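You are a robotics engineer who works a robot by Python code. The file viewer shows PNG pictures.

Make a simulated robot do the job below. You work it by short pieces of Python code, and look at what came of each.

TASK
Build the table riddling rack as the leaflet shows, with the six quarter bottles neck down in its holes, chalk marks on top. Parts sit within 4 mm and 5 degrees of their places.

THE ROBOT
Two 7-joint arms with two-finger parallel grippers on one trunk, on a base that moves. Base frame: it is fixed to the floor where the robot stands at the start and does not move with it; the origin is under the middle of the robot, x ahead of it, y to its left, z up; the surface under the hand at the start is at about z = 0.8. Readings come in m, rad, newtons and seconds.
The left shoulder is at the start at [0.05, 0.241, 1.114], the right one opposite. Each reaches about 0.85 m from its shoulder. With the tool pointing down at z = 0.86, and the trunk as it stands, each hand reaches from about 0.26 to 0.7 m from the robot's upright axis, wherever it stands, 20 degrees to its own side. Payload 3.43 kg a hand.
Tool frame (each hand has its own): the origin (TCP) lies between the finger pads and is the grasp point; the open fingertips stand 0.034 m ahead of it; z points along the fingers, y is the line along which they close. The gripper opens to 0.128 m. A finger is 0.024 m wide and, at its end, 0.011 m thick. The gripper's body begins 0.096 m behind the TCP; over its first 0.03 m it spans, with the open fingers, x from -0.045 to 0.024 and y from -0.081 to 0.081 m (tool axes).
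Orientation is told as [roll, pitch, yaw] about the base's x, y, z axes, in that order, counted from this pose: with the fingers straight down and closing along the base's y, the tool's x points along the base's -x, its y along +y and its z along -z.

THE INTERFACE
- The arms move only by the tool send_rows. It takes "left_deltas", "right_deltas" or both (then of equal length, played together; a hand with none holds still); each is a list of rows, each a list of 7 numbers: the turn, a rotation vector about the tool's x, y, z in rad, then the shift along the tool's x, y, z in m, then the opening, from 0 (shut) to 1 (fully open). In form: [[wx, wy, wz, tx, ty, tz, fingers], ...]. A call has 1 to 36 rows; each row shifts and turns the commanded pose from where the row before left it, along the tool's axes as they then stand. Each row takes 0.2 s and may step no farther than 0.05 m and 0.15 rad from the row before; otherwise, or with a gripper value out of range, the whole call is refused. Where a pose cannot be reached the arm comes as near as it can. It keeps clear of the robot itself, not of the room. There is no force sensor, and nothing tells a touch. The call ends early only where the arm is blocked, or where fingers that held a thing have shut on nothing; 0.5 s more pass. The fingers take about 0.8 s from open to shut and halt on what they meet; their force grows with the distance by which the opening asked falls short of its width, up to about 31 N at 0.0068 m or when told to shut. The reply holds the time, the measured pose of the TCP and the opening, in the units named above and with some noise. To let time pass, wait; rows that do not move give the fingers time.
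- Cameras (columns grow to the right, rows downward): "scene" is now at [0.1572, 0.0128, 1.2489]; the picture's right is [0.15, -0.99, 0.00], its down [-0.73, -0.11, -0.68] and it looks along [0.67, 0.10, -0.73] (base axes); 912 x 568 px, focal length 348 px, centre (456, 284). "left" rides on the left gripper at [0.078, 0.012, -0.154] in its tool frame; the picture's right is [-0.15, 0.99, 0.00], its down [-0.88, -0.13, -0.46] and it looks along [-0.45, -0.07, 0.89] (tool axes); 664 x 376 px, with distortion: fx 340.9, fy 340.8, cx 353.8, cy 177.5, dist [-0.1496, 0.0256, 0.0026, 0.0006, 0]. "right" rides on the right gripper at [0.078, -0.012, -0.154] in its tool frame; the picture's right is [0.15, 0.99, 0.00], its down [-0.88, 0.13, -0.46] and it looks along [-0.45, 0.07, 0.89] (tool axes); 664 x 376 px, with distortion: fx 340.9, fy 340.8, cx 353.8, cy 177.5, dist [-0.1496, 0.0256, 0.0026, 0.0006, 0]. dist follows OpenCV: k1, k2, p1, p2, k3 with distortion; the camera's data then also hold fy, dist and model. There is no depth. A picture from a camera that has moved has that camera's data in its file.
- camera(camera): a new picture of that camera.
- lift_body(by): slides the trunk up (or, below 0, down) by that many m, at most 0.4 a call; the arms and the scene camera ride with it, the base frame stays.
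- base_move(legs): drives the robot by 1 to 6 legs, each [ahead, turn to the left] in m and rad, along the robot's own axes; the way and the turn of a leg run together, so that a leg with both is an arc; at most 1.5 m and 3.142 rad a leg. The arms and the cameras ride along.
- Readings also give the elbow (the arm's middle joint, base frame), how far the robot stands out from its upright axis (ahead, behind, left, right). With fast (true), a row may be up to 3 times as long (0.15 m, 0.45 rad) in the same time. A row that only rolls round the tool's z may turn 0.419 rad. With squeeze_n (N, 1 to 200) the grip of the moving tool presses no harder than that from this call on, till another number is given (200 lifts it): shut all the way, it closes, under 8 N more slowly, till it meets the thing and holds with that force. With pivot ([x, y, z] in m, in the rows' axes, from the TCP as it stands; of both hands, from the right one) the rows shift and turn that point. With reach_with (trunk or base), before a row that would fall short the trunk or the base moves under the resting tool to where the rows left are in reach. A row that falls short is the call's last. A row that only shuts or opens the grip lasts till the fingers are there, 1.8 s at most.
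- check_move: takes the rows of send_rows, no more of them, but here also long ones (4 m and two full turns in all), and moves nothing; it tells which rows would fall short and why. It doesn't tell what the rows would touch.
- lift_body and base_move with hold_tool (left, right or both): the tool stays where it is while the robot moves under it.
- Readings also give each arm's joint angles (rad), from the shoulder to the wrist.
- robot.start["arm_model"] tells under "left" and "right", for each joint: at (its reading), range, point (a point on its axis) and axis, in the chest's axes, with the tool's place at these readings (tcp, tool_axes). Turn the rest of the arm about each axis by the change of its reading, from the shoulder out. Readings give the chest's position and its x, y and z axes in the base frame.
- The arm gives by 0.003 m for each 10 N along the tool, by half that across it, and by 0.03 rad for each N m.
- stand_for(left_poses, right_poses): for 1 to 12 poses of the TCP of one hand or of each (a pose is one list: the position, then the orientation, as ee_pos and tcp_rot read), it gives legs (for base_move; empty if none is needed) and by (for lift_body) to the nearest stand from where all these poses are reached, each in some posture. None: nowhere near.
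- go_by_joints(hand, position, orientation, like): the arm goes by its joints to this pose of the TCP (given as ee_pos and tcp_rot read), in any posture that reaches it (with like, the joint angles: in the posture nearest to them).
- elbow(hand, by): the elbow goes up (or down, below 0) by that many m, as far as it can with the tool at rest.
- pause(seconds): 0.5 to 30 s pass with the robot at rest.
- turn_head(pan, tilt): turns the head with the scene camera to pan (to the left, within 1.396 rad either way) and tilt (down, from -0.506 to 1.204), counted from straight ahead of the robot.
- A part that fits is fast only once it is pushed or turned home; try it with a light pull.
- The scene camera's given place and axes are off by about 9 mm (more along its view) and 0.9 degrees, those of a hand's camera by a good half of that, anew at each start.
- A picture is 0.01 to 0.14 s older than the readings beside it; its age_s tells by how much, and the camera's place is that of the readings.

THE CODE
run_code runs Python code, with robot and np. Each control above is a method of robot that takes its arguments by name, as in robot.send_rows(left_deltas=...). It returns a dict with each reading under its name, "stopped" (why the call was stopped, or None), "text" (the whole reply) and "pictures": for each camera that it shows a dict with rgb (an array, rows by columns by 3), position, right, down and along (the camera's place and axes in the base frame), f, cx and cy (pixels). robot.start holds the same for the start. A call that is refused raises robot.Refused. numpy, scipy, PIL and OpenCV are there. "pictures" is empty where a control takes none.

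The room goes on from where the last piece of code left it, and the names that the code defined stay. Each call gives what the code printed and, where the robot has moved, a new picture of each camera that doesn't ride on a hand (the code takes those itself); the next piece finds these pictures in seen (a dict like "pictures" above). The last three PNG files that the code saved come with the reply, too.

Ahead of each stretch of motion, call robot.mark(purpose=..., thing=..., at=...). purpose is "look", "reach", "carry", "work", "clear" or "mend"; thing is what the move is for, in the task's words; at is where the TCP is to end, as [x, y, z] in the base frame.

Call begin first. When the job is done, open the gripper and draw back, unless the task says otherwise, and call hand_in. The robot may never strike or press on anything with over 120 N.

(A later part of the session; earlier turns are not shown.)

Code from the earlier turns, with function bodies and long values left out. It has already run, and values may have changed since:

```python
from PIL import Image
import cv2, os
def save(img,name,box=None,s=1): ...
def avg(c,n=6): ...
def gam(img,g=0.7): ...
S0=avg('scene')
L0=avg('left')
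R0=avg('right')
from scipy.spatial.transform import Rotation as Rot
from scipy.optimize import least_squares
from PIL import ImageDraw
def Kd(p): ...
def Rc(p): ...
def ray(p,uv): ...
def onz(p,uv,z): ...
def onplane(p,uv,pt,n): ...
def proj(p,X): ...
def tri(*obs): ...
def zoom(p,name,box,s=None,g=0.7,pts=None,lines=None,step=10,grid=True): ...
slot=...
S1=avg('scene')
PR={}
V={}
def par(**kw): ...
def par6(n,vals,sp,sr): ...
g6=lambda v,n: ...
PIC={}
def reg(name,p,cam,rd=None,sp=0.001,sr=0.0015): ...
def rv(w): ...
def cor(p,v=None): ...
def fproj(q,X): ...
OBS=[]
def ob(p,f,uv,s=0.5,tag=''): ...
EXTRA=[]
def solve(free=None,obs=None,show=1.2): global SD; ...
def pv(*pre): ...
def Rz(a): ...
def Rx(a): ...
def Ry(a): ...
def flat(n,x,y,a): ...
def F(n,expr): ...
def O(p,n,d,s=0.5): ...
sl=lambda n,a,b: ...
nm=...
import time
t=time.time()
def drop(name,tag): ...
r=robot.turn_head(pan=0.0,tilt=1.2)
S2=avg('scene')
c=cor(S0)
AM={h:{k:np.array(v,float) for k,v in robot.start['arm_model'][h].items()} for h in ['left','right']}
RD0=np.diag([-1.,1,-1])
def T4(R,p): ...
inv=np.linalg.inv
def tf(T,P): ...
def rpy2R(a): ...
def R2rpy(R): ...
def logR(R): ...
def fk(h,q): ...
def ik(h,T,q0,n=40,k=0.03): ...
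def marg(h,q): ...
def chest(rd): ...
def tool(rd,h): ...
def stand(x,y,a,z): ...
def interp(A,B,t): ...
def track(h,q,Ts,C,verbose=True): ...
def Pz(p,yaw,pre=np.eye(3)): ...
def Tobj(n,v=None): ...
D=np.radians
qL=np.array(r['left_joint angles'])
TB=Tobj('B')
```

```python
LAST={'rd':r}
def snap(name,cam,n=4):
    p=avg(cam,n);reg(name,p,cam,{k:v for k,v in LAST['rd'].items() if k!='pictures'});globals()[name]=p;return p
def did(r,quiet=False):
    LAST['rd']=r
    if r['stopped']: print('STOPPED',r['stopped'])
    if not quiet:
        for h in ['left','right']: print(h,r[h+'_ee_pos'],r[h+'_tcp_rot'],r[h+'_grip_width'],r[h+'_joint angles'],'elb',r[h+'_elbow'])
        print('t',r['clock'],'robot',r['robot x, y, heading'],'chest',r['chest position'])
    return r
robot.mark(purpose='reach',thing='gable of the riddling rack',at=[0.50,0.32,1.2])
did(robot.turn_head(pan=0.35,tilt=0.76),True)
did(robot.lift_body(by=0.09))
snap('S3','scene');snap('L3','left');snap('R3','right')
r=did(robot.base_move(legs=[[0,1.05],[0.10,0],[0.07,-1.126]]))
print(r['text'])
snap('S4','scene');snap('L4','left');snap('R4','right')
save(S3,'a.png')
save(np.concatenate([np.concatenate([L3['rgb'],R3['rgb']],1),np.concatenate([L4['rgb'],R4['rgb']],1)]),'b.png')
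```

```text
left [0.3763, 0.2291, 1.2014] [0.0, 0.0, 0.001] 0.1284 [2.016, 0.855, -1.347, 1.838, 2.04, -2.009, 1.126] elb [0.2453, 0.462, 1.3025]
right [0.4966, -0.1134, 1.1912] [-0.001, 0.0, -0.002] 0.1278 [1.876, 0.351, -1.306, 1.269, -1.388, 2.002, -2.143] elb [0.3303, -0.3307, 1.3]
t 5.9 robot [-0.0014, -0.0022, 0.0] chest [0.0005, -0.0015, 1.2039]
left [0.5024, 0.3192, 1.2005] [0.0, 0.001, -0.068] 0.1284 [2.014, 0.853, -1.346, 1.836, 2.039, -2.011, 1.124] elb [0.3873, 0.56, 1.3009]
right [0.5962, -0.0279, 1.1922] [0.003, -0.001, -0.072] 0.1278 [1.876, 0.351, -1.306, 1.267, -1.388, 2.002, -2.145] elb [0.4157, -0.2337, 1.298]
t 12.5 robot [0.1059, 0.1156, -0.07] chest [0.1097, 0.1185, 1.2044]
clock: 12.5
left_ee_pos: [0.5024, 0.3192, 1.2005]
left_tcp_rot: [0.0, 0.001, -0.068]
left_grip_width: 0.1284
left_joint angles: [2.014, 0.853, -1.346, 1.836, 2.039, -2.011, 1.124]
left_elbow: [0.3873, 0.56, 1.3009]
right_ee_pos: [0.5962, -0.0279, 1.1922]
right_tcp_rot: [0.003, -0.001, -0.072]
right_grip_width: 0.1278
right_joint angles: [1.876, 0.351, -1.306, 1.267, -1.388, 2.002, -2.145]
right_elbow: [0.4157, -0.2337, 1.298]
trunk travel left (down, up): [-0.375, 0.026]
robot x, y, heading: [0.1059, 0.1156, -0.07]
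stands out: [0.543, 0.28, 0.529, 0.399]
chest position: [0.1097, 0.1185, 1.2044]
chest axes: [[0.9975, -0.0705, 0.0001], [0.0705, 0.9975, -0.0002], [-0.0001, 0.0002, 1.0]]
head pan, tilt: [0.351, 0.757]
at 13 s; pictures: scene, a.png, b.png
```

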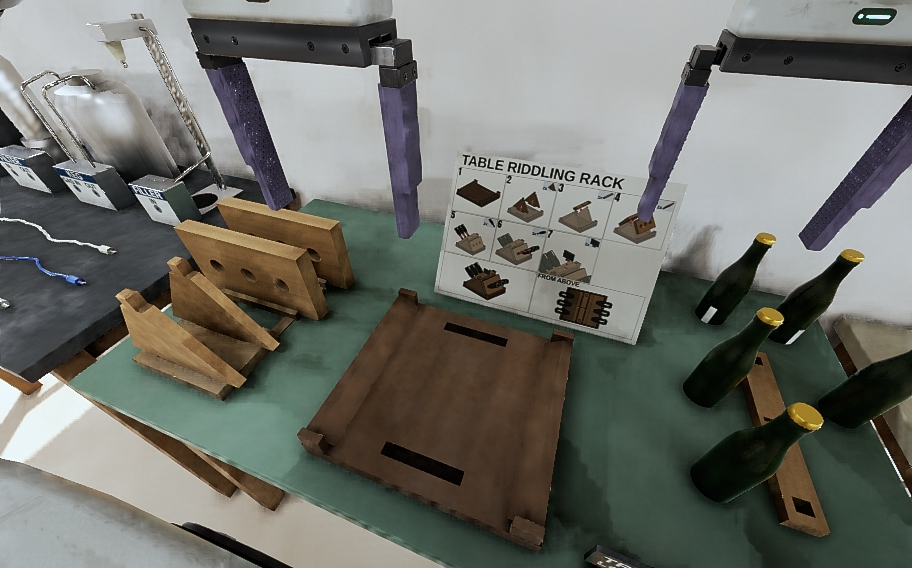

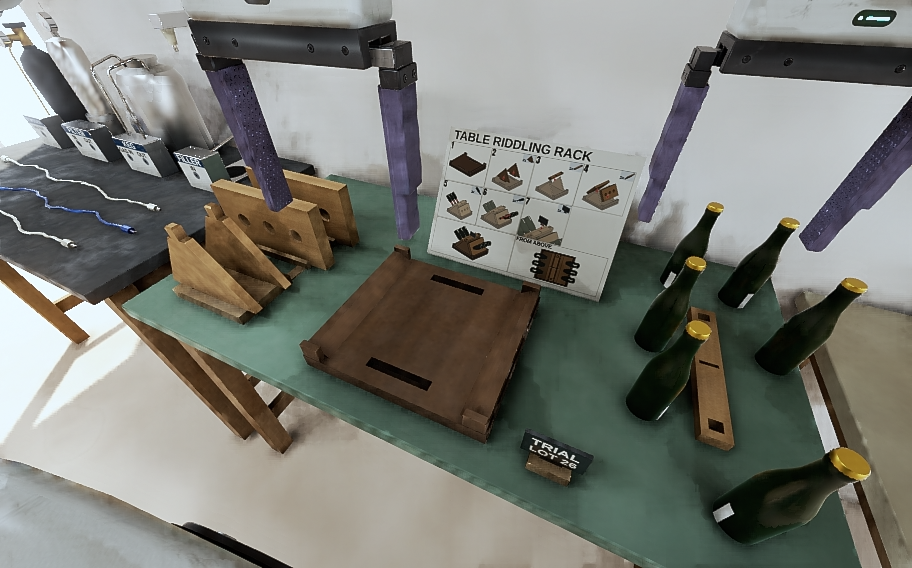

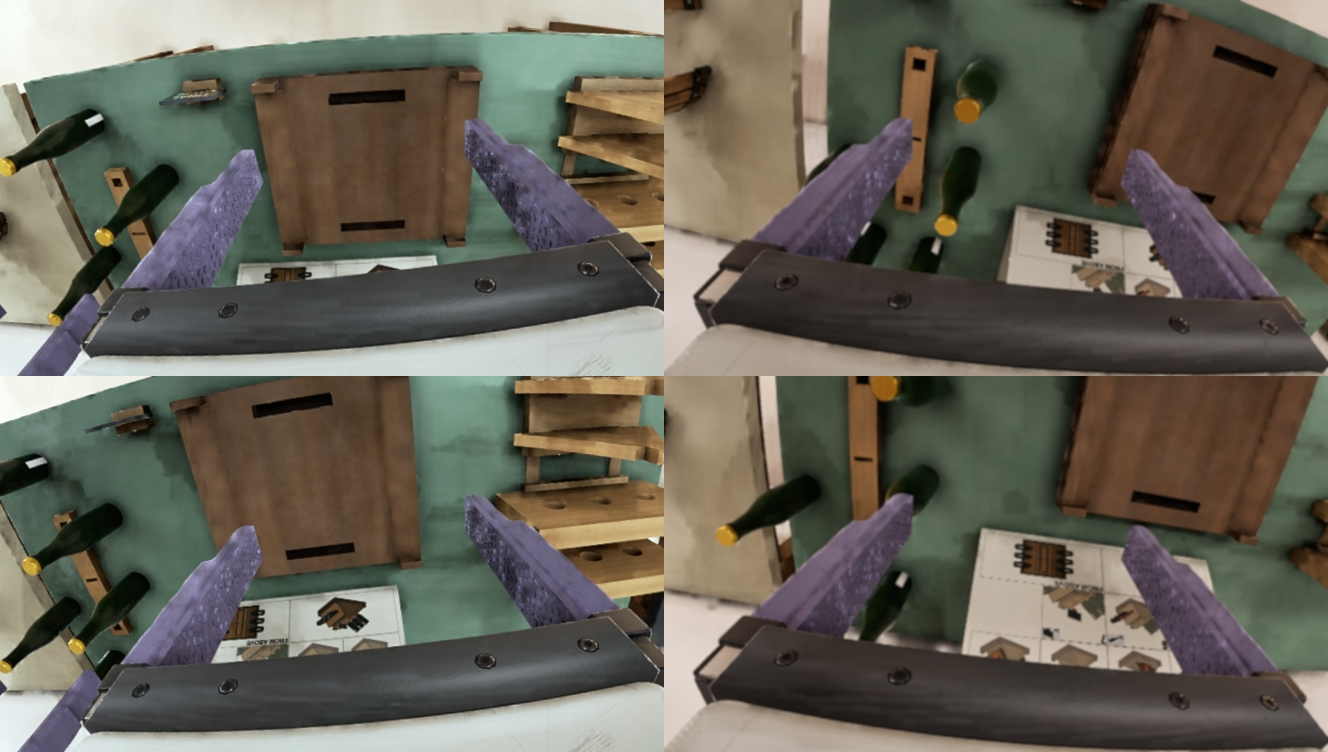

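```python
from scipy.ndimage import map_coordinates, gaussian_filter1d
def finger_mask(p):
    a=cv2.GaussianBlur(p['rgb'],(0,0),1).astype(float)
    m=((a[...,2]>a[...,1]*1.12+2)&(a[...,0]>a[...,1]*1.0)).astype(np.uint8)
    m=cv2.morphologyEx(m,cv2.MORPH_OPEN,np.ones((5,5)))
    return cv2.dilate(m,np.ones((9,9)))>0
def find_edge(p,X,rng=3,n=10,minc=6,mask=None):
    q=cor(p);X=np.asarray(X)
    tt=np.linspace(0,len(X)-1,60);X=np.array([np.interp(tt,np.arange(len(X)),X[:,i]) for i in range(3)]).T
    c=(X-q['position'])@q['Rc'];u=fproj(q,X);H,W=p['rgb'].shape[:2]
    ok=(c[:,2]>.02)&(np.hypot(c[:,0],c[:,1])<1.7*c[:,2])&(u[:,0]>3)&(u[:,0]<W-4)&(u[:,1]>3)&(u[:,1]<H-4)
    sL=np.r_[0,np.cumsum(np.linalg.norm(np.diff(u,axis=0),axis=1))];ok&=(sL>2)&(sL<sL[-1]-2)
    idx=np.where(ok)[0]
    if mask is not None: idx=np.array([i for i in idx if not mask[int(u[i,1]),int(u[i,0])]],int)
    if len(idx)<3: return np.zeros((0,2))
    g=np.gradient(u,axis=0);g/=np.linalg.norm(g,axis=1)[:,None];nr=np.c_[-g[:,1],g[:,0]]
    s=np.arange(-rng-1,rng+1.01,.25);im=255*(p['rgb']/255.)**1.3
    pp=u[idx][:,None]+s[None,:,None]*nr[idx][:,None]
    pr=np.stack([map_coordinates(im[...,k],[pp[...,1],pp[...,0]],order=1,mode='nearest') for k in range(3)],-1)
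    out=[];off=[]
    k=int(max(1,min(n,(sL[idx[-1]]-sL[idx[0]])/5,len(idx)//2)))
    for ch in np.array_split(np.arange(len(idx)),k):
        d=np.linalg.norm(gaussian_filter1d(pr[ch].mean(0),2.5,axis=0,order=1),axis=1)*4
        j=np.argmax(d[4:-4])+4
        if d[j]<minc or d[j]<d[j-1] or d[j]<d[j+1]: continue
        o=s[j]+.25*.5*(d[j-1]-d[j+1])/(d[j-1]-2*d[j]+d[j+1]);i=idx[ch[len(ch)//2]]
        out.append(u[i]+o*nr[i]);off.append((sL[i],o))
    out=np.array(out).reshape(-1,2)
    if len(out)>=4:
        from scipy.stats import theilslopes
        off=np.array(off);a=theilslopes(off[:,1],off[:,0])[0];e=off[:,1]-a*off[:,0];out=out[np.abs(e-np.median(e))<.7]
    return out
def E(p,n,exprs,rng=3,s=.5,nn=6,mk=True,Ff=None,minc=6):
    m=finger_mask(p) if mk else None
    for e in exprs:
        drop(p['name'],'E'+n+':'+e)
        f=(Ff or F)(n,e);pts=find_edge(p,f(V),rng,nn,minc,m)
        if len(pts): ob(p,f,pts,s*max(1,np.sqrt(len(pts)/2.5)),'E'+n+':'+e)
def view(p,name,box=None,s=None,g=.7,lines=None,grid=False,step=10,model=True):
    H,W=p['rgb'].shape[:2];box=box or (0,0,W,H);x0,y0,x1,y1=box
    s=s or min(1400/(x1-x0),1050/(y1-y0))
    os_=[o for o in OBS if o[0]==p['name']]
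    zoom(cor(p),name,box,s,g,lines=([o[1](V) for o in os_ if o[2].ndim==2] if model else [])+(lines or []),grid=grid,step=step)
    im=Image.open(name);d=ImageDraw.Draw(im)
    for o in (os_ if model else []):
        for u,v in np.atleast_2d(o[2]):
            a,b=(u-x0+.5)*s,(v-y0+.5)*s;d.ellipse([a-1.5,b-1.5,a+1.5,b+1.5],fill=(0,255,0))
    im.save(name)
def slotE(n): return [f"[({n}bsx{a}bsw,-bsl,bh),({n}bsx{a}bsw,bsl,bh)]" for a in '+-']+[f"[({n}bsx-bsw,{a}bsl,bh),({n}bsx+bsw,{a}bsl,bh)]" for a in '+-']
for p in [S3,S4,L3,L4]: E(p,'B',slotE('-')+slotE('+'),3,.35)
E(R3,'B',slotE('-'),3,.35);E(R4,'B',slotE('+'),3,.35);E(S2,'B',slotE('+'),3,.35)
def holeE(n): return [f"[({n}rsx{a}rhx,-rhy,rt),({n}rsx{a}rhx,rhy,rt)]" for a in '+-']+[f"[({n}rsx-rhx,{a}rhy,rt),({n}rsx+rhx,{a}rhy,rt)]" for a in '+-']
for p in [S2,S3,S4,R3,L3]: E(p,'Rg',holeE('-'),2.5,.4)
for p in [S3,R3]: E(p,'Rg',holeE('+'),2,.4)
solve()
def FT(h,p):
    T=tool(p['rd'],h);w=p['rd'][h+'_grip_width']/2
    return [tf(T,[(.012,s*w,-.08),(.012,s*w,.034),(-.012,s*w,.034),(-.012,s*w,-.08)]) for s in (1,-1)]
def gable_lines(T,v=V):
    L=[]
    for x in (-v['gt'],v['gt']):
        L.append(tf(T,[(x,-v['gw'],v['gz']),(x,v['gw'],v['gz']),(x,v['gv'],v['gz']+v['gh']),(x,-v['gv'],v['gz']+v['gh']),(x,-v['gw'],v['gz'])]))
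    return L
def box_lines(T,x,y,z):
    L=[tf(T,[(x[0],y[0],k),(x[1],y[0],k),(x[1],y[1],k),(x[0],y[1],k),(x[0],y[0],k)]) for k in z]
    return L+[tf(T,[(a,b,z[0]),(a,b,z[1])]) for a in x for b in y]
def board_lines(T,v=V):
    th=np.linspace(0,2*np.pi,17)
    return box_lines(T,(-v['dt'],v['dt']),(-v['dl'],v['dl']),(0,v['dh']))+[tf(T,np.c_[0*th-v['dt'],k*v['ds']+v['dr']*np.cos(th),v['dz']+v['dr']*np.sin(th)]) for k in(-1,0,1)]
LL=gable_lines(Tobj('G1'))+gable_lines(Tobj('G2'))+board_lines(Tobj('D1'))+board_lines(Tobj('D2'))
view(S4,'a.png',(100,50,520,410),lines=LL+FT('left',S4))
view(L4,'b.png',lines=LL+FT('left',L4))
view(R4,'c.png',lines=FT('right',R4))
pv('zt','m_s','m_l','m_r','b','B','r','Rg','g','G','d','D','ch')
```

```text
rms 0.29567952433909683
  big S0 G1:(-gt,-gv,gz+gh) [ 19.5 209.3] [-1.5  0.4]
a.png box (100, 50, 520, 410) scale 2.917
b.png box (0, 0, 664, 376) scale 2.108
c.png box (0, 0, 664, 376) scale 2.108
zt=0.7994(3.2)
m_scene0=-0.0023(1.6)  m_scene1=0.0063(1.8)  m_scene2=-0.0037(2.0)  m_scene3=0.0099(1.5)  m_scene4=0.0029(2.1)  m_scene5=0.0015(2.2)
m_left0=-0.0010(2.0)  m_left1=0.0003(2.0)  m_left2=-0.0036(2.2)  m_left3=0.0016(2.5)  m_left4=-0.0017(2.2)  m_left5=-0.0046(2.5)
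m_right0=-0.0017(2.0)  m_right1=-0.0002(2.1)  m_right2=0.0031(2.2)  m_right3=-0.0007(2.5)  m_right4=0.0023(2.5)  m_right5=0.0040(2.7)
bh=0.0290(0.8)  bsl=0.0604(0.3)  bsw=0.0093(0.1)  bsx=0.1221(0.5)  bw=0.1750(0.8)  bl=0.1596(0.8)  bpi=0.1476(0.7)  bpo=0.1591(0.8)  bpy=0.1356(0.7)  bpY=0.1714(0.8)  bph=0.0601(0.9)
B_x=0.5490(2.2)  B_y=0.2281(2.1)  B_a=-0.0769(2.7)
rl=0.1454(0.8)  rw=0.0223(0.3)  rt=0.0188(0.7)  rhx=0.0092(0.1)  rhy=0.0102(0.1)  rsx=0.1223(0.7)  rsl=0.0151(0.5)
Rg_x=0.6383(2.7)  Rg_y=-0.2700(2.4)  Rg_a=-0.0655(3.0)
gt=0.0085(0.3)  gw=0.1249(1.3)  gv=0.0242(0.7)  gh=0.1449(1.1)  gz=0.0224(2.1)  gn=0.0250(10.0)  gnw=0.0080(3.0)
G1_x=0.4756(2.9)  G1_y=0.6959(4.6)  G1_a=-0.0817(5.9)  G2_x=0.5556(3.3)  G2_y=0.6900(4.6)  G2_a=-0.0830(8.4)
dl=0.1459(1.4)  dt=0.0156(0.4)  dh=0.1599(1.0)  ds=0.0810(1.3)  dz=0.0799(1.1)  dr=0.0160(5.0)
D1_x=0.6688(3.5)  D1_y=0.6860(4.2)  D1_a=-0.0789(6.4)  D2_x=0.7692(4.0)  D2_y=0.6779(4.3)  D2_a=-0.0763(8.3)
ch=0.2017(1.4)
at 13 s; pictures: a.png, b.png, c.png
```

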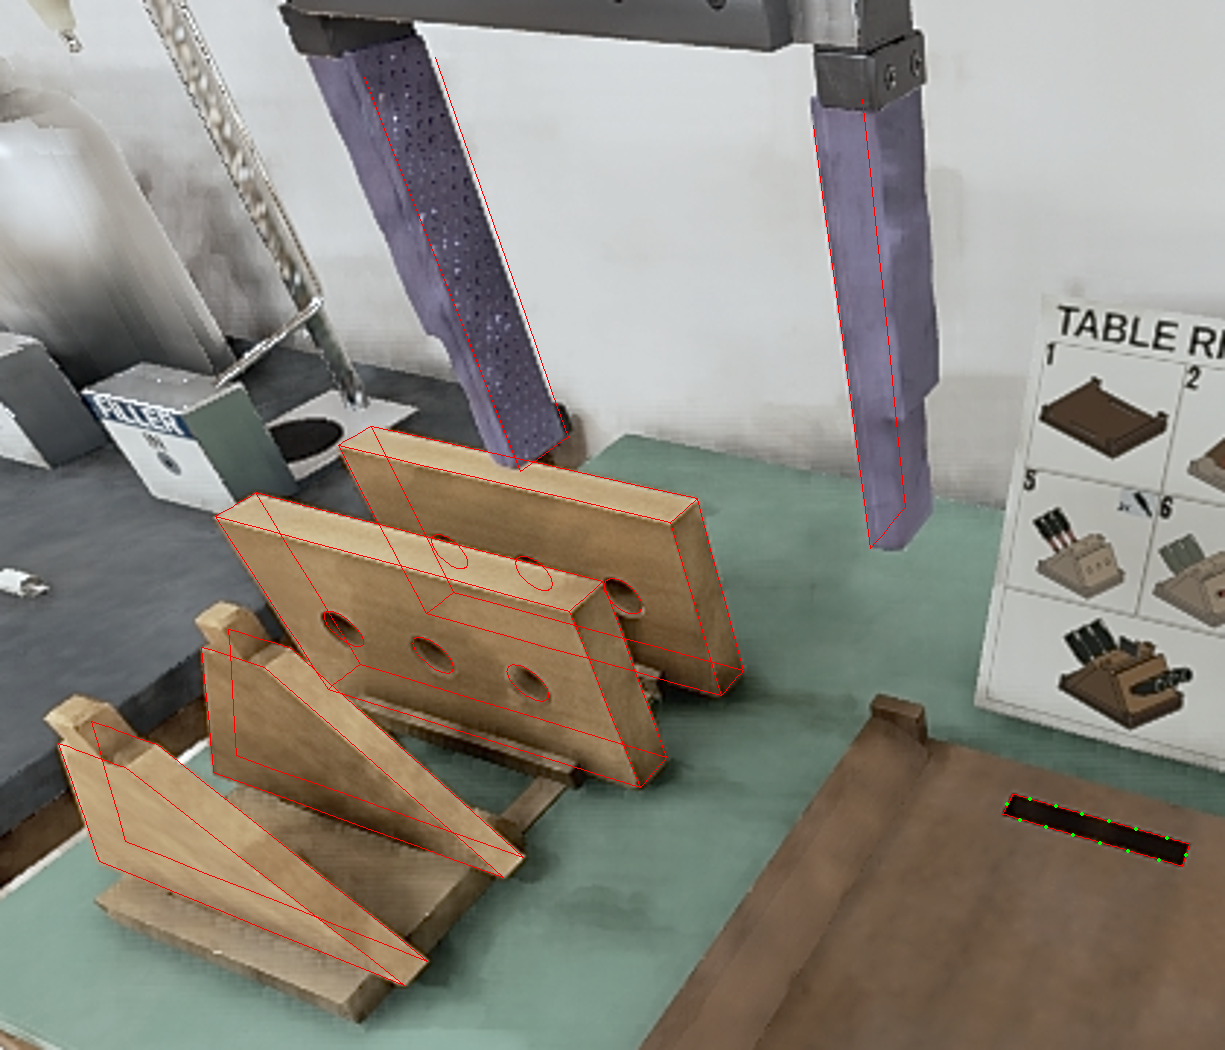

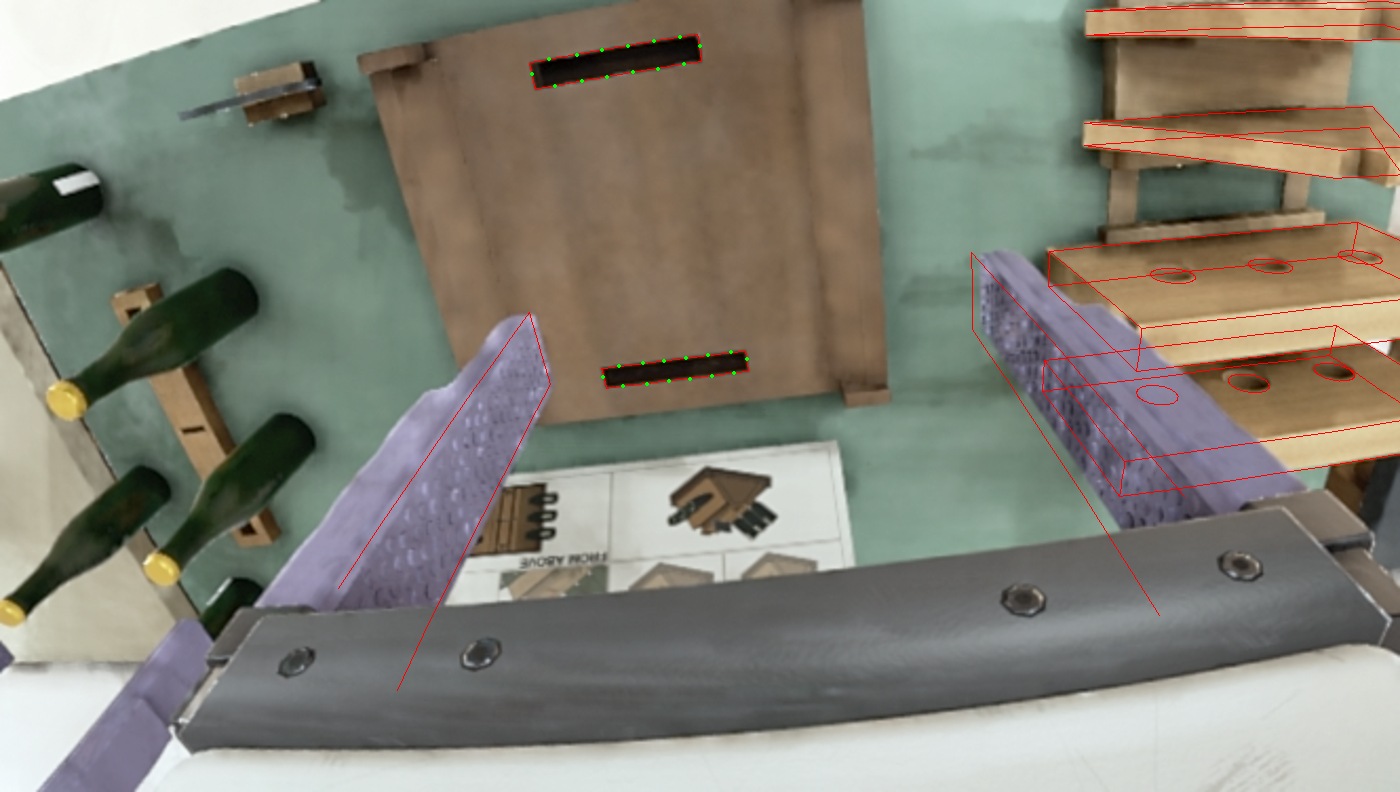

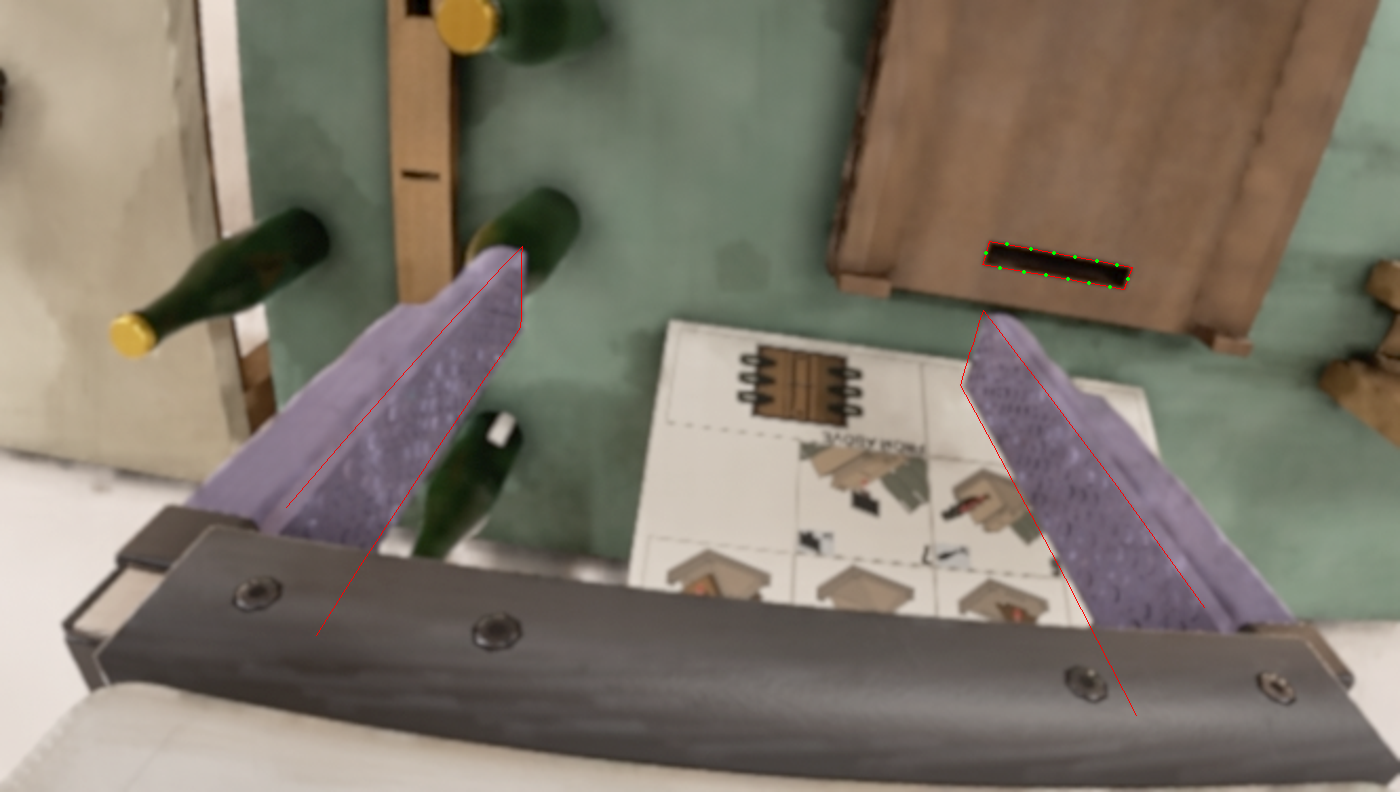

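```python
def Tcam(p,v=None):
    if v is None: return T4(p['R'],p['position'])
    e=g6(v,'p_'+p['name']+'_');return T4(rv(e[3:])@p['R'],p['position']+e[:3])
MN={}
for h,ps,sg in [('left',[L0,L3,L4],1),('right',[R0,R3,R4],-1)]:
    Ms=[inv(tool(p['rd'],h))@Tcam(p) for p in ps]
    MN[h]=T4(Rot.from_matrix([M[:3,:3] for M in Ms]).mean().as_matrix(),[.078,.012*sg,-.154]);print(MN[h][:3,:3].T,np.mean([M[:3,3] for M in Ms],0))
MNi={h:inv(MN[h]) for h in MN}
def Ttool(p,v=None): return Tcam(p,V if v is None else v)@MNi[p['cam']]
class Rec(dict):
    def __init__(s,d): dict.__init__(s,d);s.used=set()
    def __getitem__(s,k):
        x=dict.__getitem__(s,k);s.used.add(k);return x
def ores(o,q,v):
    n,f,uv,sg,tag=o;u=fproj(q,f(v))
    if len(u)==1: return (u[0]-uv)/sg
    pts=np.atleast_2d(uv);a=u[:-1];d=u[1:]-a;L=np.linalg.norm(d,axis=1)+1e-12
    t=np.clip(((pts[:,None]-a)*d).sum(2)/L**2,0,1);i=np.argmin(((a+t[...,None]*d-pts[:,None])**2).sum(2),1)
    w=pts-a[i];return (d[i,0]*w[:,1]-d[i,1]*w[:,0])/L[i]/sg
def solve(show=1.2,its=6):
    global SD,COV,KS
    ks=list(PR);ix={k:i for i,k in enumerate(ks)};s=np.array([PR[k][1] for k in ks]);x0=np.array([PR[k][0] for k in ks])
    rec=Rec(V);deps=[]
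    for o in OBS: rec.used=set();o[1](rec);deps.append(rec.used)
    ed=[]
    for f in EXTRA: rec.used=set();f(rec);ed.append(sorted(rec.used))
    h=1e-6
    for it in range(its):
        x=(np.array([V[k] for k in ks])-x0)/s;H=np.eye(len(ks));g=x.copy();C={};rep=[]
        for n in {o[0] for o in OBS}:
            p=PIC[n];C[n]={None:cor(p)}
            for k in [f"m_{p['cam']}{i}" for i in range(6)]+[f'p_{n}_{i}' for i in range(6)]:
                V[k]+=h;C[n][k]=cor(p);V[k]-=h
        for o,dp in zip(OBS,deps):
            c=C[o[0]];r0=ores(o,c[None],V);kk=list(dp|(set(c)-{None}));J=[]
            X0=o[1](V);oc=(o[0],lambda v:X0)+o[2:]
            for k in kk:
                V[k]+=h;J.append((ores(o if k in dp else oc,c.get(k,c[None]),V)-r0)/h);V[k]-=h
            ii=[ix[k] for k in kk];J=np.array(J).T*s[ii];w=1/np.sqrt(1+(r0/1.5)**2)
            H[np.ix_(ii,ii)]+=J.T@(J*w[:,None]);g[ii]+=J.T@(w*r0);rep.append((o,r0*o[3]))
        for f,kk in zip(EXTRA,ed):
            r0=np.atleast_1d(f(V));J=[]
            for k in kk:
                V[k]+=h;J.append((np.atleast_1d(f(V))-r0)/h);V[k]-=h
            ii=[ix[k] for k in kk];J=np.array(J).T*s[ii];H[np.ix_(ii,ii)]+=J.T@J;g[ii]+=J.T@r0
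        dx=-np.linalg.solve(H,g);V.update(zip(ks,x0+(x+dx)*s))
        if dx@H@dx<.05: break
    COV=inv(H)*np.outer(s,s);KS=ks;SD=dict(zip(ks,np.sqrt(np.diag(COV))))
    print('rms',np.sqrt(np.mean(np.concatenate([e for _,e in rep])**2)).round(3),'its',it+1)
    for o,e in rep:
        if np.abs(e).max()>show and (o[0],o[4]) not in SEEN_BIG:
            SEEN_BIG.add((o[0],o[4]));print('  big',o[0],o[4],np.atleast_2d(o[2])[0].round(1),e.round(1))
SEEN_BIG=set()
def lg(R): return Rot.from_matrix(R).as_rotvec()
def link(p):
    M=tool(p['rd'],p['cam'])
    def f(v):
        T=Ttool(p,v);return np.r_[(T[:3,3]-M[:3,3])/.001,lg(T[:3,:3]@M[:3,:3].T)/.002]
    EXTRA.append(f)
for p in [L0,L3,L4,R0,R3,R4]: link(p)
def snap(name,cam,n=3):
    p=avg(cam,n);reg(name,p,cam,{k:v for k,v in LAST['rd'].items() if k!='pictures'});globals()[name]=p
    if cam!='scene': link(p)
    return p
def Trel(n,v): e=g6(v,n+'_');return NOM[n]@T4(rv(e[3:]),e[:3])
NOM={}
def rel(n,T,sp=.003,sr=.02):
    NOM[n]=T
    for i in range(6): par(**{f'{n}_{i}':(0.,(np.ones(3)*sp)[i] if i<3 else (np.ones(3)*sr)[i-3])})
def FX(getT):
    def mk(n,expr):
        c=compile(expr,'e','eval')
        def f(v):
            P=np.array(eval(c,GL,v),float)
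            if P.ndim==2 and len(P)==2: P=np.linspace(P[0],P[1],12)
            return tf(getT(v),P)
        return f
    return mk
GL={'np':np}
def FH(ph,n=None): return FX((lambda v:Ttool(ph,v)@Trel(n,v)) if n else (lambda v:Ttool(ph,v)))
def OX(p,Ff,n,d,s=.5):
    for e,uv in d.items(): ob(p,Ff(n,e),uv,s,n+':'+e)
par(fw=(.0642,.001),fx=(.012,.0004),fz=(.034,.0007),fk_=(0,.001))
fe=lambda a,b:f"[({a}fx,{b}(fw+fk_),-.05),({a}fx,{b}fw,.028)]"
ft=lambda b:f"[(-.009,{b}fw,fz),(.009,{b}fw,fz)]"
for p in [L0,L4,R0,R3]: E(p,'F',[fe('-','+'),fe('-','-'),ft('+'),ft('-')],6,.5,mk=False,Ff=FH(p),minc=3)
for s_,l_,r_ in [(S3,L3,R3),(S4,L4,R4),(S0,L0,R0)]:
    E(s_,'FL',[fe('-','+'),fe('+','-'),ft('+')],5,.7,mk=False,Ff=FH(l_))
    E(s_,'FR',[fe('-','-'),fe('+','+'),ft('-')],5,.7,mk=False,Ff=FH(r_))
gE=lambda a,b:f"[({a}gt,{b}gw,gz),({a}gt,{b}gv,gz+gh)]"
for n in ['G1','G2']:
    for p in [S3,S4]: E(p,n,[gE('-','+'),gE('+','-')],2,.5)
    for p in [L3,L4]: E(p,n,[gE('+','-'),"[(-gt,-gw,gz),(gt,-gw,gz)]"],2,.5)
for n in ['D1','D2']:
    E(S4,n,["[(-dt,-dl,dh),(-dt,dl,dh)]","[(dt,-dl,dh),(dt,dl,dh)]","[(dt,-dl,0),(dt,-dl,dh)]","[(-dt,dl,dh-.05),(-dt,dl,dh)]","[(-dt,-dl,0),(dt,-dl,0)]"],2,.5)
    E(L4,n,["[(-dt,-dl,dh),(-dt,dl,dh)]","[(dt,-dl,dh),(dt,dl,dh)]"],2,.5)
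t=time.time();solve();print(time.time()-t)
pv('zt','f','m_s','m_l','m_r','b','B','r','Rg','g','G','d','D','ch')

def dist6(A,B,vl,va): return max(np.linalg.norm(A[:3,3]-B[:3,3])/vl,np.linalg.norm(lg(A[:3,:3].T@B[:3,:3]))/va)
def interp(A,B,t): return T4(A[:3,:3]@rv(t*lg(A[:3,:3].T@B[:3,:3])),A[:3,3]*(1-t)+B[:3,3]*t)
def path(T0,g0,wps,smooth=.55):
    # wps: (T, grip, step m) ; dense linear path, smoothed in time, sampled per row
    Ts=[T0];gs=[g0];K=10
    for T,g,vl in wps:
        A=Ts[-1];ga=gs[-1];n=max(K,int(np.ceil(K*dist6(A,T,vl,min(.14,vl*5)))))
        for i in range(1,n+1): Ts.append(interp(A,T,i/n));gs.append(ga+(g-ga)*i/n)
    pad=int(np.ceil(smooth*K*1.5));ex=(-(len(Ts)-1+2*pad))%K
    Ts=[Ts[0]]*pad+Ts+[Ts[-1]]*(pad+ex);gs=[gs[0]]*pad+gs+[gs[-1]]*(pad+ex)
    P=np.array([T[:3,3] for T in Ts]);Q=Rot.from_matrix([T[:3,:3] for T in Ts]).as_quat()
    for i in range(1,len(Q)):
        if Q[i]@Q[i-1]<0:Q[i]*=-1
    P=gaussian_filter1d(P,smooth*K,axis=0,mode='nearest');Q=gaussian_filter1d(Q,smooth*K,axis=0,mode='nearest')
    out=[(T4(Rot.from_quat(Q[i]).as_matrix(),P[i]),gs[i]) for i in range(K,len(P),K)]
    out[-1]=(wps[-1][0],wps[-1][1]);return out
def torows(T0,seq):
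    rows=[];A=T0
    for T,g in seq:
        d=inv(A)@T;rows.append([float(x) for x in np.r_[lg(d[:3,:3]),d[:3,3],np.clip(g,0,1)]]);A=T
    return rows
CMD={'left':Ttool(L4),'right':Ttool(R4)};GR={'left':1.,'right':1.}
def sh(T,d): T=T.copy();T[:3,3]+=np.array(d,float);return T
def tr(x=0,y=0,z=0): return T4(np.eye(3),[x,y,z])
def ro(R): return T4(R,[0,0,0])
def chk(**kw):
    n=max(len(w) for w in kw.values())
    a={h+'_deltas':torows(CMD[h],[(T,g) for T,g,_ in w+[w[-1]]*(n-len(w))]) for h,w in kw.items()}
    t=robot.check_move(**a)['text'];print('CHECK',t);return t
def go(quiet=False,opt={},**kw):
    seq={h:path(CMD[h],GR[h],w) for h,w in kw.items()};n=max(len(s) for s in seq.values())
    for h in seq: seq[h]+=[seq[h][-1]]*(n-len(seq[h]))
    k=int(np.ceil(n/36));m=int(np.ceil(n/k))
    for i in range(0,n,m):
        r=robot.send_rows(**{h+'_deltas':torows(CMD[h],seq[h][i:i+m]) for h in seq},**opt)
        for h in seq: CMD[h],GR[h]=seq[h][i:i+m][-1]
        bad=r['stopped'] or any(dist6(CMD[h],tool(r,h),.012,.08)>1 for h in seq)
        if bad: print('!!!!',r['text']);break
    did(r,True)
    for h in seq:
        M=tool(r,h)
        if not quiet: print(h,n,'rows',r[h+'_ee_pos'],'w',r[h+'_grip_width'],'err mm',((M[:3,3]-CMD[h][:3,3])*1e3).round(1),'mrad',(lg(M[:3,:3]@CMD[h][:3,:3].T)*1e3).round(0),'q',np.round(r[h+'_joint angles'],2),'elb',np.round(r[h+'_elbow'],2),'chest z',r['chest position'][2])
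    if bad: raise RuntimeError('move fell short')
    return r
def grip(h,g,**opt):
    r=robot.send_rows(**{h+'_deltas':[[0,0,0,0,0,0,g]]},**opt);GR[h]=g;did(r,True);M=tool(r,h)
    print(h,'width',r[h+'_grip_width'],'err mm',((M[:3,3]-CMD[h][:3,3])*1e3).round(1),'mrad',(lg(M[:3,:3]@CMD[h][:3,:3].T)*1e3).round(0));return r
W=lambda w:w/.128
GG=Pz([0,0,V['gz']+V['gh']-.01],D(-90))
Tg=Tobj('G1')@GG
chk(left=[(sh(Tg,[0,0,.10]),W(.05),.045),(Tg,W(.05),.02),(sh(Tg,[0,0,.06]),W(.05),.02),(Tobj('B')@tr(.122,0,.05)@GG,.3,.04),(Tobj('B')@tr(.122,0,.0)@GG,.3,.04),(Tobj('B')@tr(-.122,0,.0)@GG,.3,.04)])
```

```text
[[-0.1454  0.9894  0.0009]
 [-0.8802 -0.129  -0.4568]
 [-0.4518 -0.0672  0.8896]] [ 0.0777  0.011  -0.155 ]
[[ 0.1472  0.9891  0.0005]
 [-0.8804  0.1312 -0.4557]
 [-0.4508  0.0666  0.8902]] [ 0.0768 -0.0113 -0.1541]
rms 0.351 its 3
  big S0 G1:(-gt,-gv,gz+gh) [ 19.5 209.3] [-1.8  0.5]
  big L0 T4:(0,0,ch) [ 17.7 361.3] [-0.   1.2]
  big R0 EF:[(-.009,-fw,fz),(.009,-fw,fz)] [250.  146.3] [2.1 0.4]
  big R3 EF:[(-fx,+(fw+fk_),-.05),(-fx,+fw,.028)] [497.4 267.4] [-4.2 -0.1  0.5 -0.2]
  big R3 EF:[(-fx,-(fw+fk_),-.05),(-fx,-fw,.028)] [199.8 232.4] [ 1.8  0.9 -0.1 -0.1 -0.2 -0.4]
  big S4 EFL:[(-.009,+fw,fz),(.009,+fw,fz)] [288.4 202.9] [ 0.2 -1.7]
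  big S0 EFL:[(+fx,-(fw+fk_),-.05),(+fx,-fw,.028)] [277.5 121.6] [ 0.6 -1.9 -1.8]
0.7270331382751465
zt=0.8018(1.3)
fw=0.0649(0.2)  fx=0.0118(0.3)  fz=0.0342(0.7)  fk_=-0.0002(0.2)
m_scene0=-0.0026(0.7)  m_scene1=0.0059(0.8)  m_scene2=-0.0051(0.9)  m_scene3=0.0091(1.3)  m_scene4=0.0044(1.3)  m_scene5=0.0030(1.1)
m_left0=-0.0034(0.3)  m_left1=0.0009(0.5)  m_left2=-0.0054(0.7)  m_left3=0.0025(1.5)  m_left4=-0.0016(1.3)  m_left5=-0.0017(1.1)
m_right0=-0.0016(0.3)  m_right1=-0.0003(0.5)  m_right2=0.0012(0.7)  m_right3=0.0002(1.8)  m_right4=0.0011(1.4)  m_right5=0.0055(1.2)
bh=0.0286(0.6)  bsl=0.0603(0.1)  bsw=0.0093(0.1)  bsx=0.1218(0.3)  bw=0.1746(0.5)  bl=0.1593(0.5)  bpi=0.1472(0.5)  bpo=0.1587(0.5)  bpy=0.1353(0.4)  bpY=0.1710(0.4)  bph=0.0596(0.7)
B_x=0.5475(0.8)  B_y=0.2267(0.5)  B_a=-0.0790(1.3)
rl=0.1451(0.6)  rw=0.0223(0.3)  rt=0.0184(0.6)  rhx=0.0092(0.1)  rhy=0.0102(0.1)  rsx=0.1221(0.4)  rsl=0.0150(0.5)
Rg_x=0.6356(1.1)  Rg_y=-0.2705(0.9)  Rg_a=-0.0675(1.8)
gt=0.0087(0.2)  gw=0.1249(1.0)  gv=0.0242(0.5)  gh=0.1447(0.7)  gz=0.0216(1.0)  gn=0.0250(10.0)  gnw=0.0080(3.0)
G1_x=0.4754(1.1)  G1_y=0.6944(1.8)  G1_a=-0.0819(4.2)  G2_x=0.5552(1.2)  G2_y=0.6881(1.8)  G2_a=-0.0823(5.9)
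dl=0.1451(0.8)  dt=0.0161(0.2)  dh=0.1598(0.7)  ds=0.0802(1.1)  dz=0.0805(0.9)  dr=0.0160(5.0)
D1_x=0.6660(1.3)  D1_y=0.6811(1.8)  D1_a=-0.0795(3.3)  D2_x=0.7663(1.6)  D2_y=0.6734(1.9)  D2_a=-0.0772(4.1)
ch=0.2009(1.2)
CHECK every row is in reach
at 13 s; pictures: scene
```

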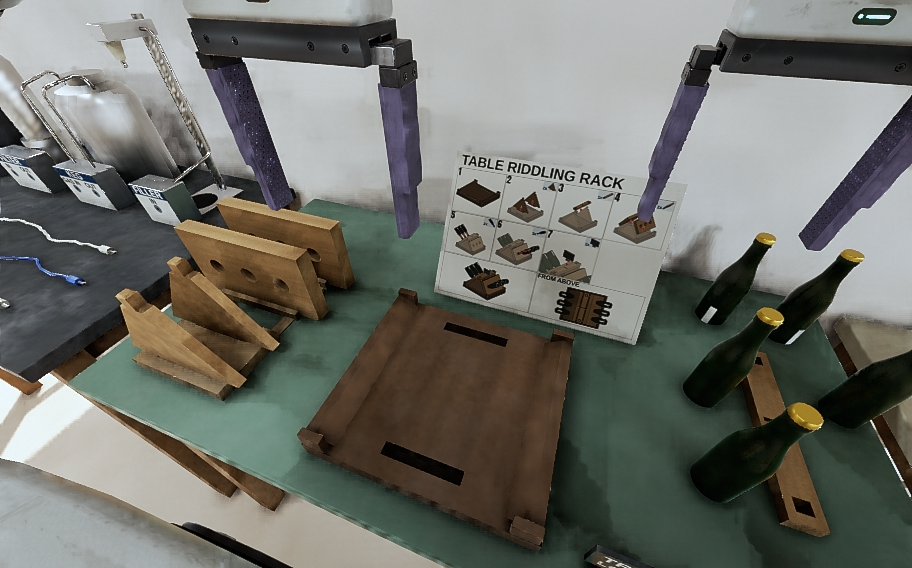

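```python
def mark(p,t,T): robot.mark(purpose=p,thing=t,at=[float(x) for x in T[:3,3]])
mark('reach','first gable of the riddling rack',Tg)
go(left=[(sh(Tg,[0,-.02,.13]),W(.055),.045),(sh(Tg,[0,0,.08]),W(.055),.03)])
snap('L5','left');snap('S5','scene')
view(L5,'a.png',lines=gable_lines(Tobj('G1'))+gable_lines(Tobj('G2'))+board_lines(Tobj('D1'))+board_lines(Tobj('D2')))
print(Ttool(L5),CMD['left'])
```

```text
!!!! clock: 15.3
left_ee_pos: [0.4825, 0.6009, 1.1116]
left_tcp_rot: [-0.005, -0.002, -1.332]
left_grip_width: 0.0628
left_joint angles: [2.489, 1.559, -2.033, 1.763, 1.679, -2.018, -1.033]
left_elbow: [0.2206, 0.662, 1.2135]
left hand out of reach, approached as far as the arm can: row 11 (row 11: joint 1, 6 at its end (1 is at the shoulder); short by 0.033 m and 0.14 rad)
right_ee_pos: [0.5962, -0.0283, 1.1925]
right_tcp_rot: [0.003, -0.003, -0.072]
right_grip_width: 0.1278
right_joint angles: [1.876, 0.351, -1.306, 1.269, -1.388, 2.002, -2.145]
right_elbow: [0.4157, -0.2337, 1.298]
left joints allow a turn about the tool's z of: [1.92, -4.014]
trunk travel left (down, up): [-0.375, 0.026]
robot x, y, heading: [0.1059, 0.1155, -0.072]
stands out: [0.543, 0.28, 0.607, 0.4]
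chest position: [0.1098, 0.1182, 1.2048]
chest axes: [[0.9975, -0.0707, 0.0], [0.0707, 0.9975, 0.0002], [0.0, -0.0002, 1.0]]
head pan, tilt: [0.351, 0.757]
left 15 rows [0.4825, 0.6009, 1.1116] w 0.0628 err mm [  7.1 -93.5  73.6] mrad [ -2.   5. 321.] q [ 2.49  1.56 -2.03  1.76  1.68 -2.02 -1.03] elb [0.22 0.66 1.21] chest z 1.2048
Traceback (most recent call last):
  File "code14", line 4, in <module>
    go(left=[(sh(Tg,[0,-.02,.13]),W(.055),.045),(sh(Tg,[0,0,.08]),W(.055),.03)])
    ~~^^^^^^^^^^^^^^^^^^^^^^^^^^^^^^^^^^^^^^^^^^^^^^^^^^^^^^^^^^^^^^^^^^^^^^^^^^
  File "code13", line 143, in go
    if bad: raise RuntimeError('move fell short')
            ^^^^^^^^^^^^^^^^^^^^^^^^^^^^^^^^^^^^^
RuntimeError: move fell short
at 15 s; pictures: scene
```

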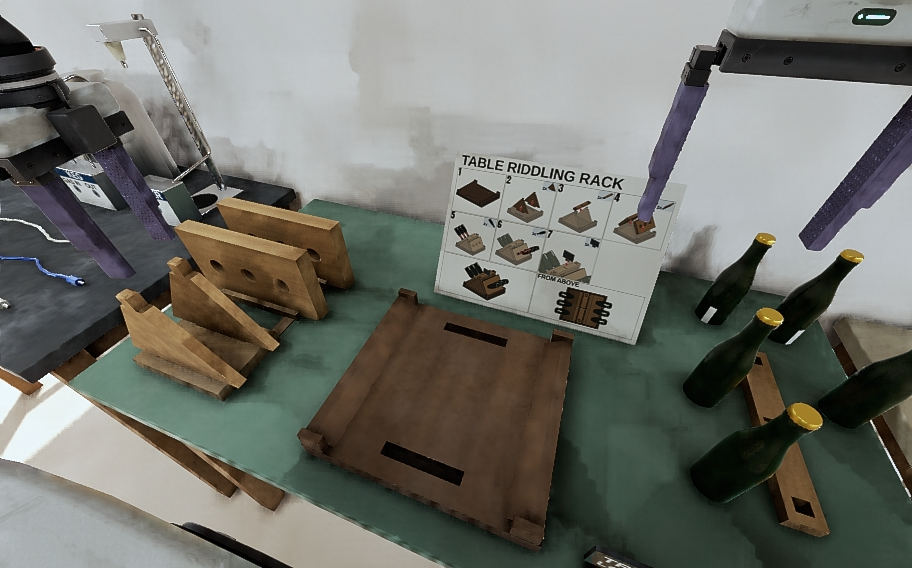

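```python
def resync(h):
    p=robot.camera(camera=h)['pictures'][h];A=T4(Rc(p),p['position'])@MNi[h]
    CMD[h]=interp(A,tool(LAST['rd'],h),.5)
def mkseq(kw):
    seq={h:path(CMD[h],GR[h],w) for h,w in kw.items()};n=max(len(s) for s in seq.values())
    for h in seq: seq[h]+=[seq[h][-1]]*(n-len(seq[h]))
    return seq,n
def test(**kw):
    seq,n=mkseq(kw);k=int(np.ceil(n/36))
    t=robot.check_move(**{h+'_deltas':torows(CMD[h],seq[h][::-1][::k][::-1]) for h in seq})['text']
    return t
_go=go
def go(quiet=False,opt={},force=False,**kw):
    t=test(**kw)
    if not force and t.count('every row is in reach')<1 or 'short' in t and not force: raise RuntimeError('not sent: '+t)
    return _go(quiet,opt,**kw)
resync('left');GR['left']=W(.0628)
go(left=[(sh(Tg,[0,0,.075]),W(.055),.035)])
snap('L5','left');snap('S5','scene')
view(L5,'a.png',lines=gable_lines(Tobj('G1'))+gable_lines(Tobj('G2'))+board_lines(Tobj('D1'))+board_lines(Tobj('D2')))
print(Ttool(L5),CMD['left'])
```

```text
left 6 rows [0.4736, 0.6944, 1.032] w 0.055 err mm [-1.8  0.  -1. ] mrad [ 0.  0. -2.] q [ 2.36  1.7  -2.05  1.59  1.48 -1.87 -1.69] elb [0.19 0.67 1.18] chest z 1.2048
a.png box (0, 0, 664, 376) scale 2.108
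[[ 0.0855  0.9963  0.0011  0.4739]
 [ 0.9963 -0.0855  0.002   0.6942]
 [ 0.0021  0.001  -1.      1.0335]
 [ 0.      0.      0.      1.    ]] [[ 0.0818  0.9966  0.      0.4754]
 [ 0.9966 -0.0818  0.      0.6944]
 [ 0.      0.     -1.      1.033 ]
 [ 0.      0.      0.      1.    ]]
at 17 s; pictures: scene, a.png
```

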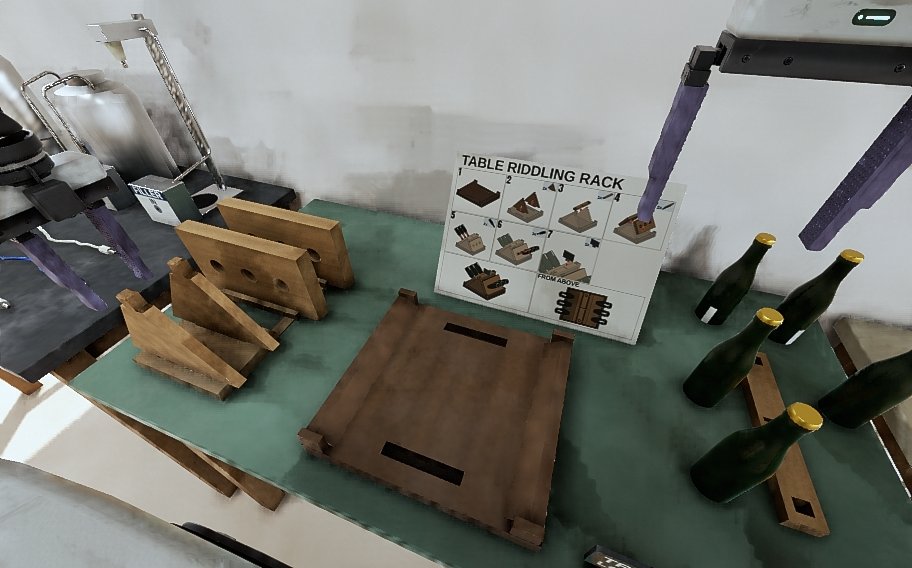

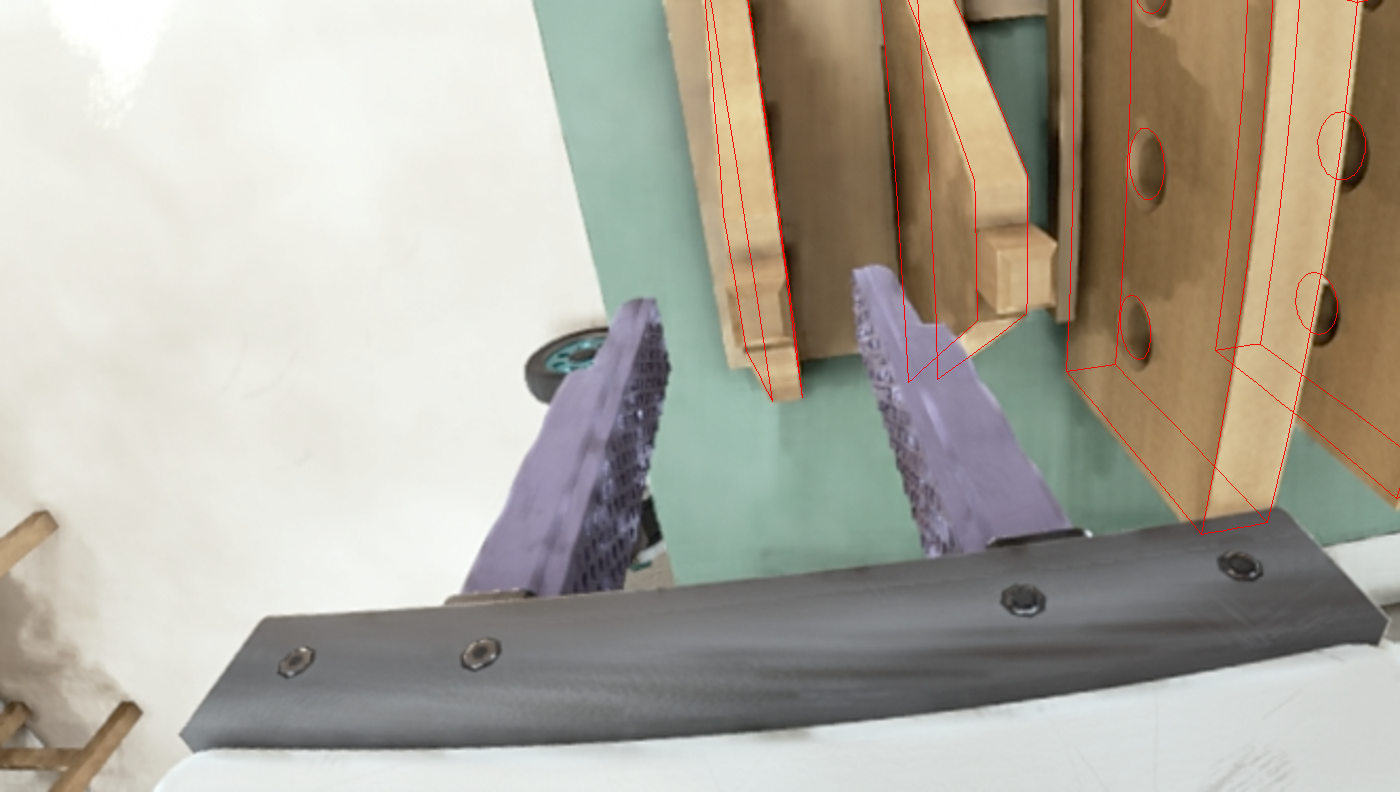

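```python
GL['circ']=lambda x,y,z,r,a=0,b=2*np.pi:np.c_[np.full(41,x),y+r*np.cos(np.linspace(a,b,41)),z+r*np.sin(np.linspace(a,b,41))]
E(L5,'G1',[gE('+','+'),gE('+','-'),"[(-gt,-gw,gz),(gt,-gw,gz)]"],2.5,.5)
E(L5,'G2',[gE('+','+'),gE('-','+'),gE('+','-')],2.5,.5)
E(L5,'D1',["[(-dt,-dl+.02,dh),(-dt,dl,dh)]","[(dt,-dl+.02,dh),(dt,dl,dh)]","[(-dt,-dl,0),(-dt,-dl,dh-.02)]"],4,.5)
E(L5,'D2',["[(-dt,-dl,.08),(-dt,-dl,dh-.02)]"],4,.5)
k=2.108
O(L5,'D1',{'(-dt,0,dz)':(1147/k-.5,170/k-.5),'(-dt,-ds,dz)':(1136/k-.5,334/k-.5)},1)
O(L5,'G2',{'(gt,-gv,gz+gh)':(1025/k-.5,316/k-.5),'(-gt,gnw,gz+gh)':(976/k-.5,230/k-.5),'(gt,gnw,gz+gh)':(1028/k-.5,223/k-.5),'(0,0,gz+gh+gn)':(1029/k-.5,283/k-.5)},1)
solve();pv('zt','g','G','d','D')
def sync(p): CMD[p['cam']]=Ttool(p)
sync(L5)
GG=Pz([0,0,V['gz']+V['gh']-.01],D(-90));Tg=Tobj('G1')@GG
go(left=[(sh(Tg,[0,0,.04]),W(.05),.025),(Tg,W(.04),.025)])
grip('left',0)
snap('L6','left');snap('S6','scene')
view(L6,'a.png',lines=gable_lines(Tobj('G1'))+gable_lines(Tobj('G2'))+board_lines(Tobj('D1'))+board_lines(Tobj('D2')))
```

```text
rms 0.355 its 3
  big R0 B:(+bsx-bsw,+bsl,bh) [576.5 224. ] [ 1.2 -1. ]
  big S0 B:(-bl,bw,0) [223. 338.] [-1.3 -0.5]
zt=0.8035(1.1)
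gt=0.0089(0.1)  gw=0.1246(0.5)  gv=0.0235(0.4)  gh=0.1447(0.5)  gz=0.0202(0.7)  gn=0.0266(1.4)  gnw=0.0096(0.6)
G1_x=0.4748(0.6)  G1_y=0.6938(0.9)  G1_a=-0.0807(2.4)  G2_x=0.5544(0.6)  G2_y=0.6876(0.7)  G2_a=-0.0798(3.0)
dl=0.1452(0.6)  dt=0.0161(0.1)  dh=0.1597(0.6)  ds=0.0799(0.9)  dz=0.0803(0.8)  dr=0.0160(5.0)
D1_x=0.6644(0.7)  D1_y=0.6794(0.9)  D1_a=-0.0814(2.4)  D2_x=0.7639(0.8)  D2_y=0.6714(1.0)  D2_a=-0.0804(3.4)
left 5 rows [0.4764, 0.6954, 0.9589] w 0.04 err mm [1.6 1.6 0.5] mrad [3. 6. 7.] q [ 2.23  1.73 -2.16  1.6   1.47 -1.64 -1.68] elb [0.18 0.66 1.18] chest z 1.2048
left width 0.0179 err mm [1.3 1.7 0.6] mrad [0. 6. 6.]
a.png box (0, 0, 664, 376) scale 2.108
at 19 s; pictures: scene, a.png
```

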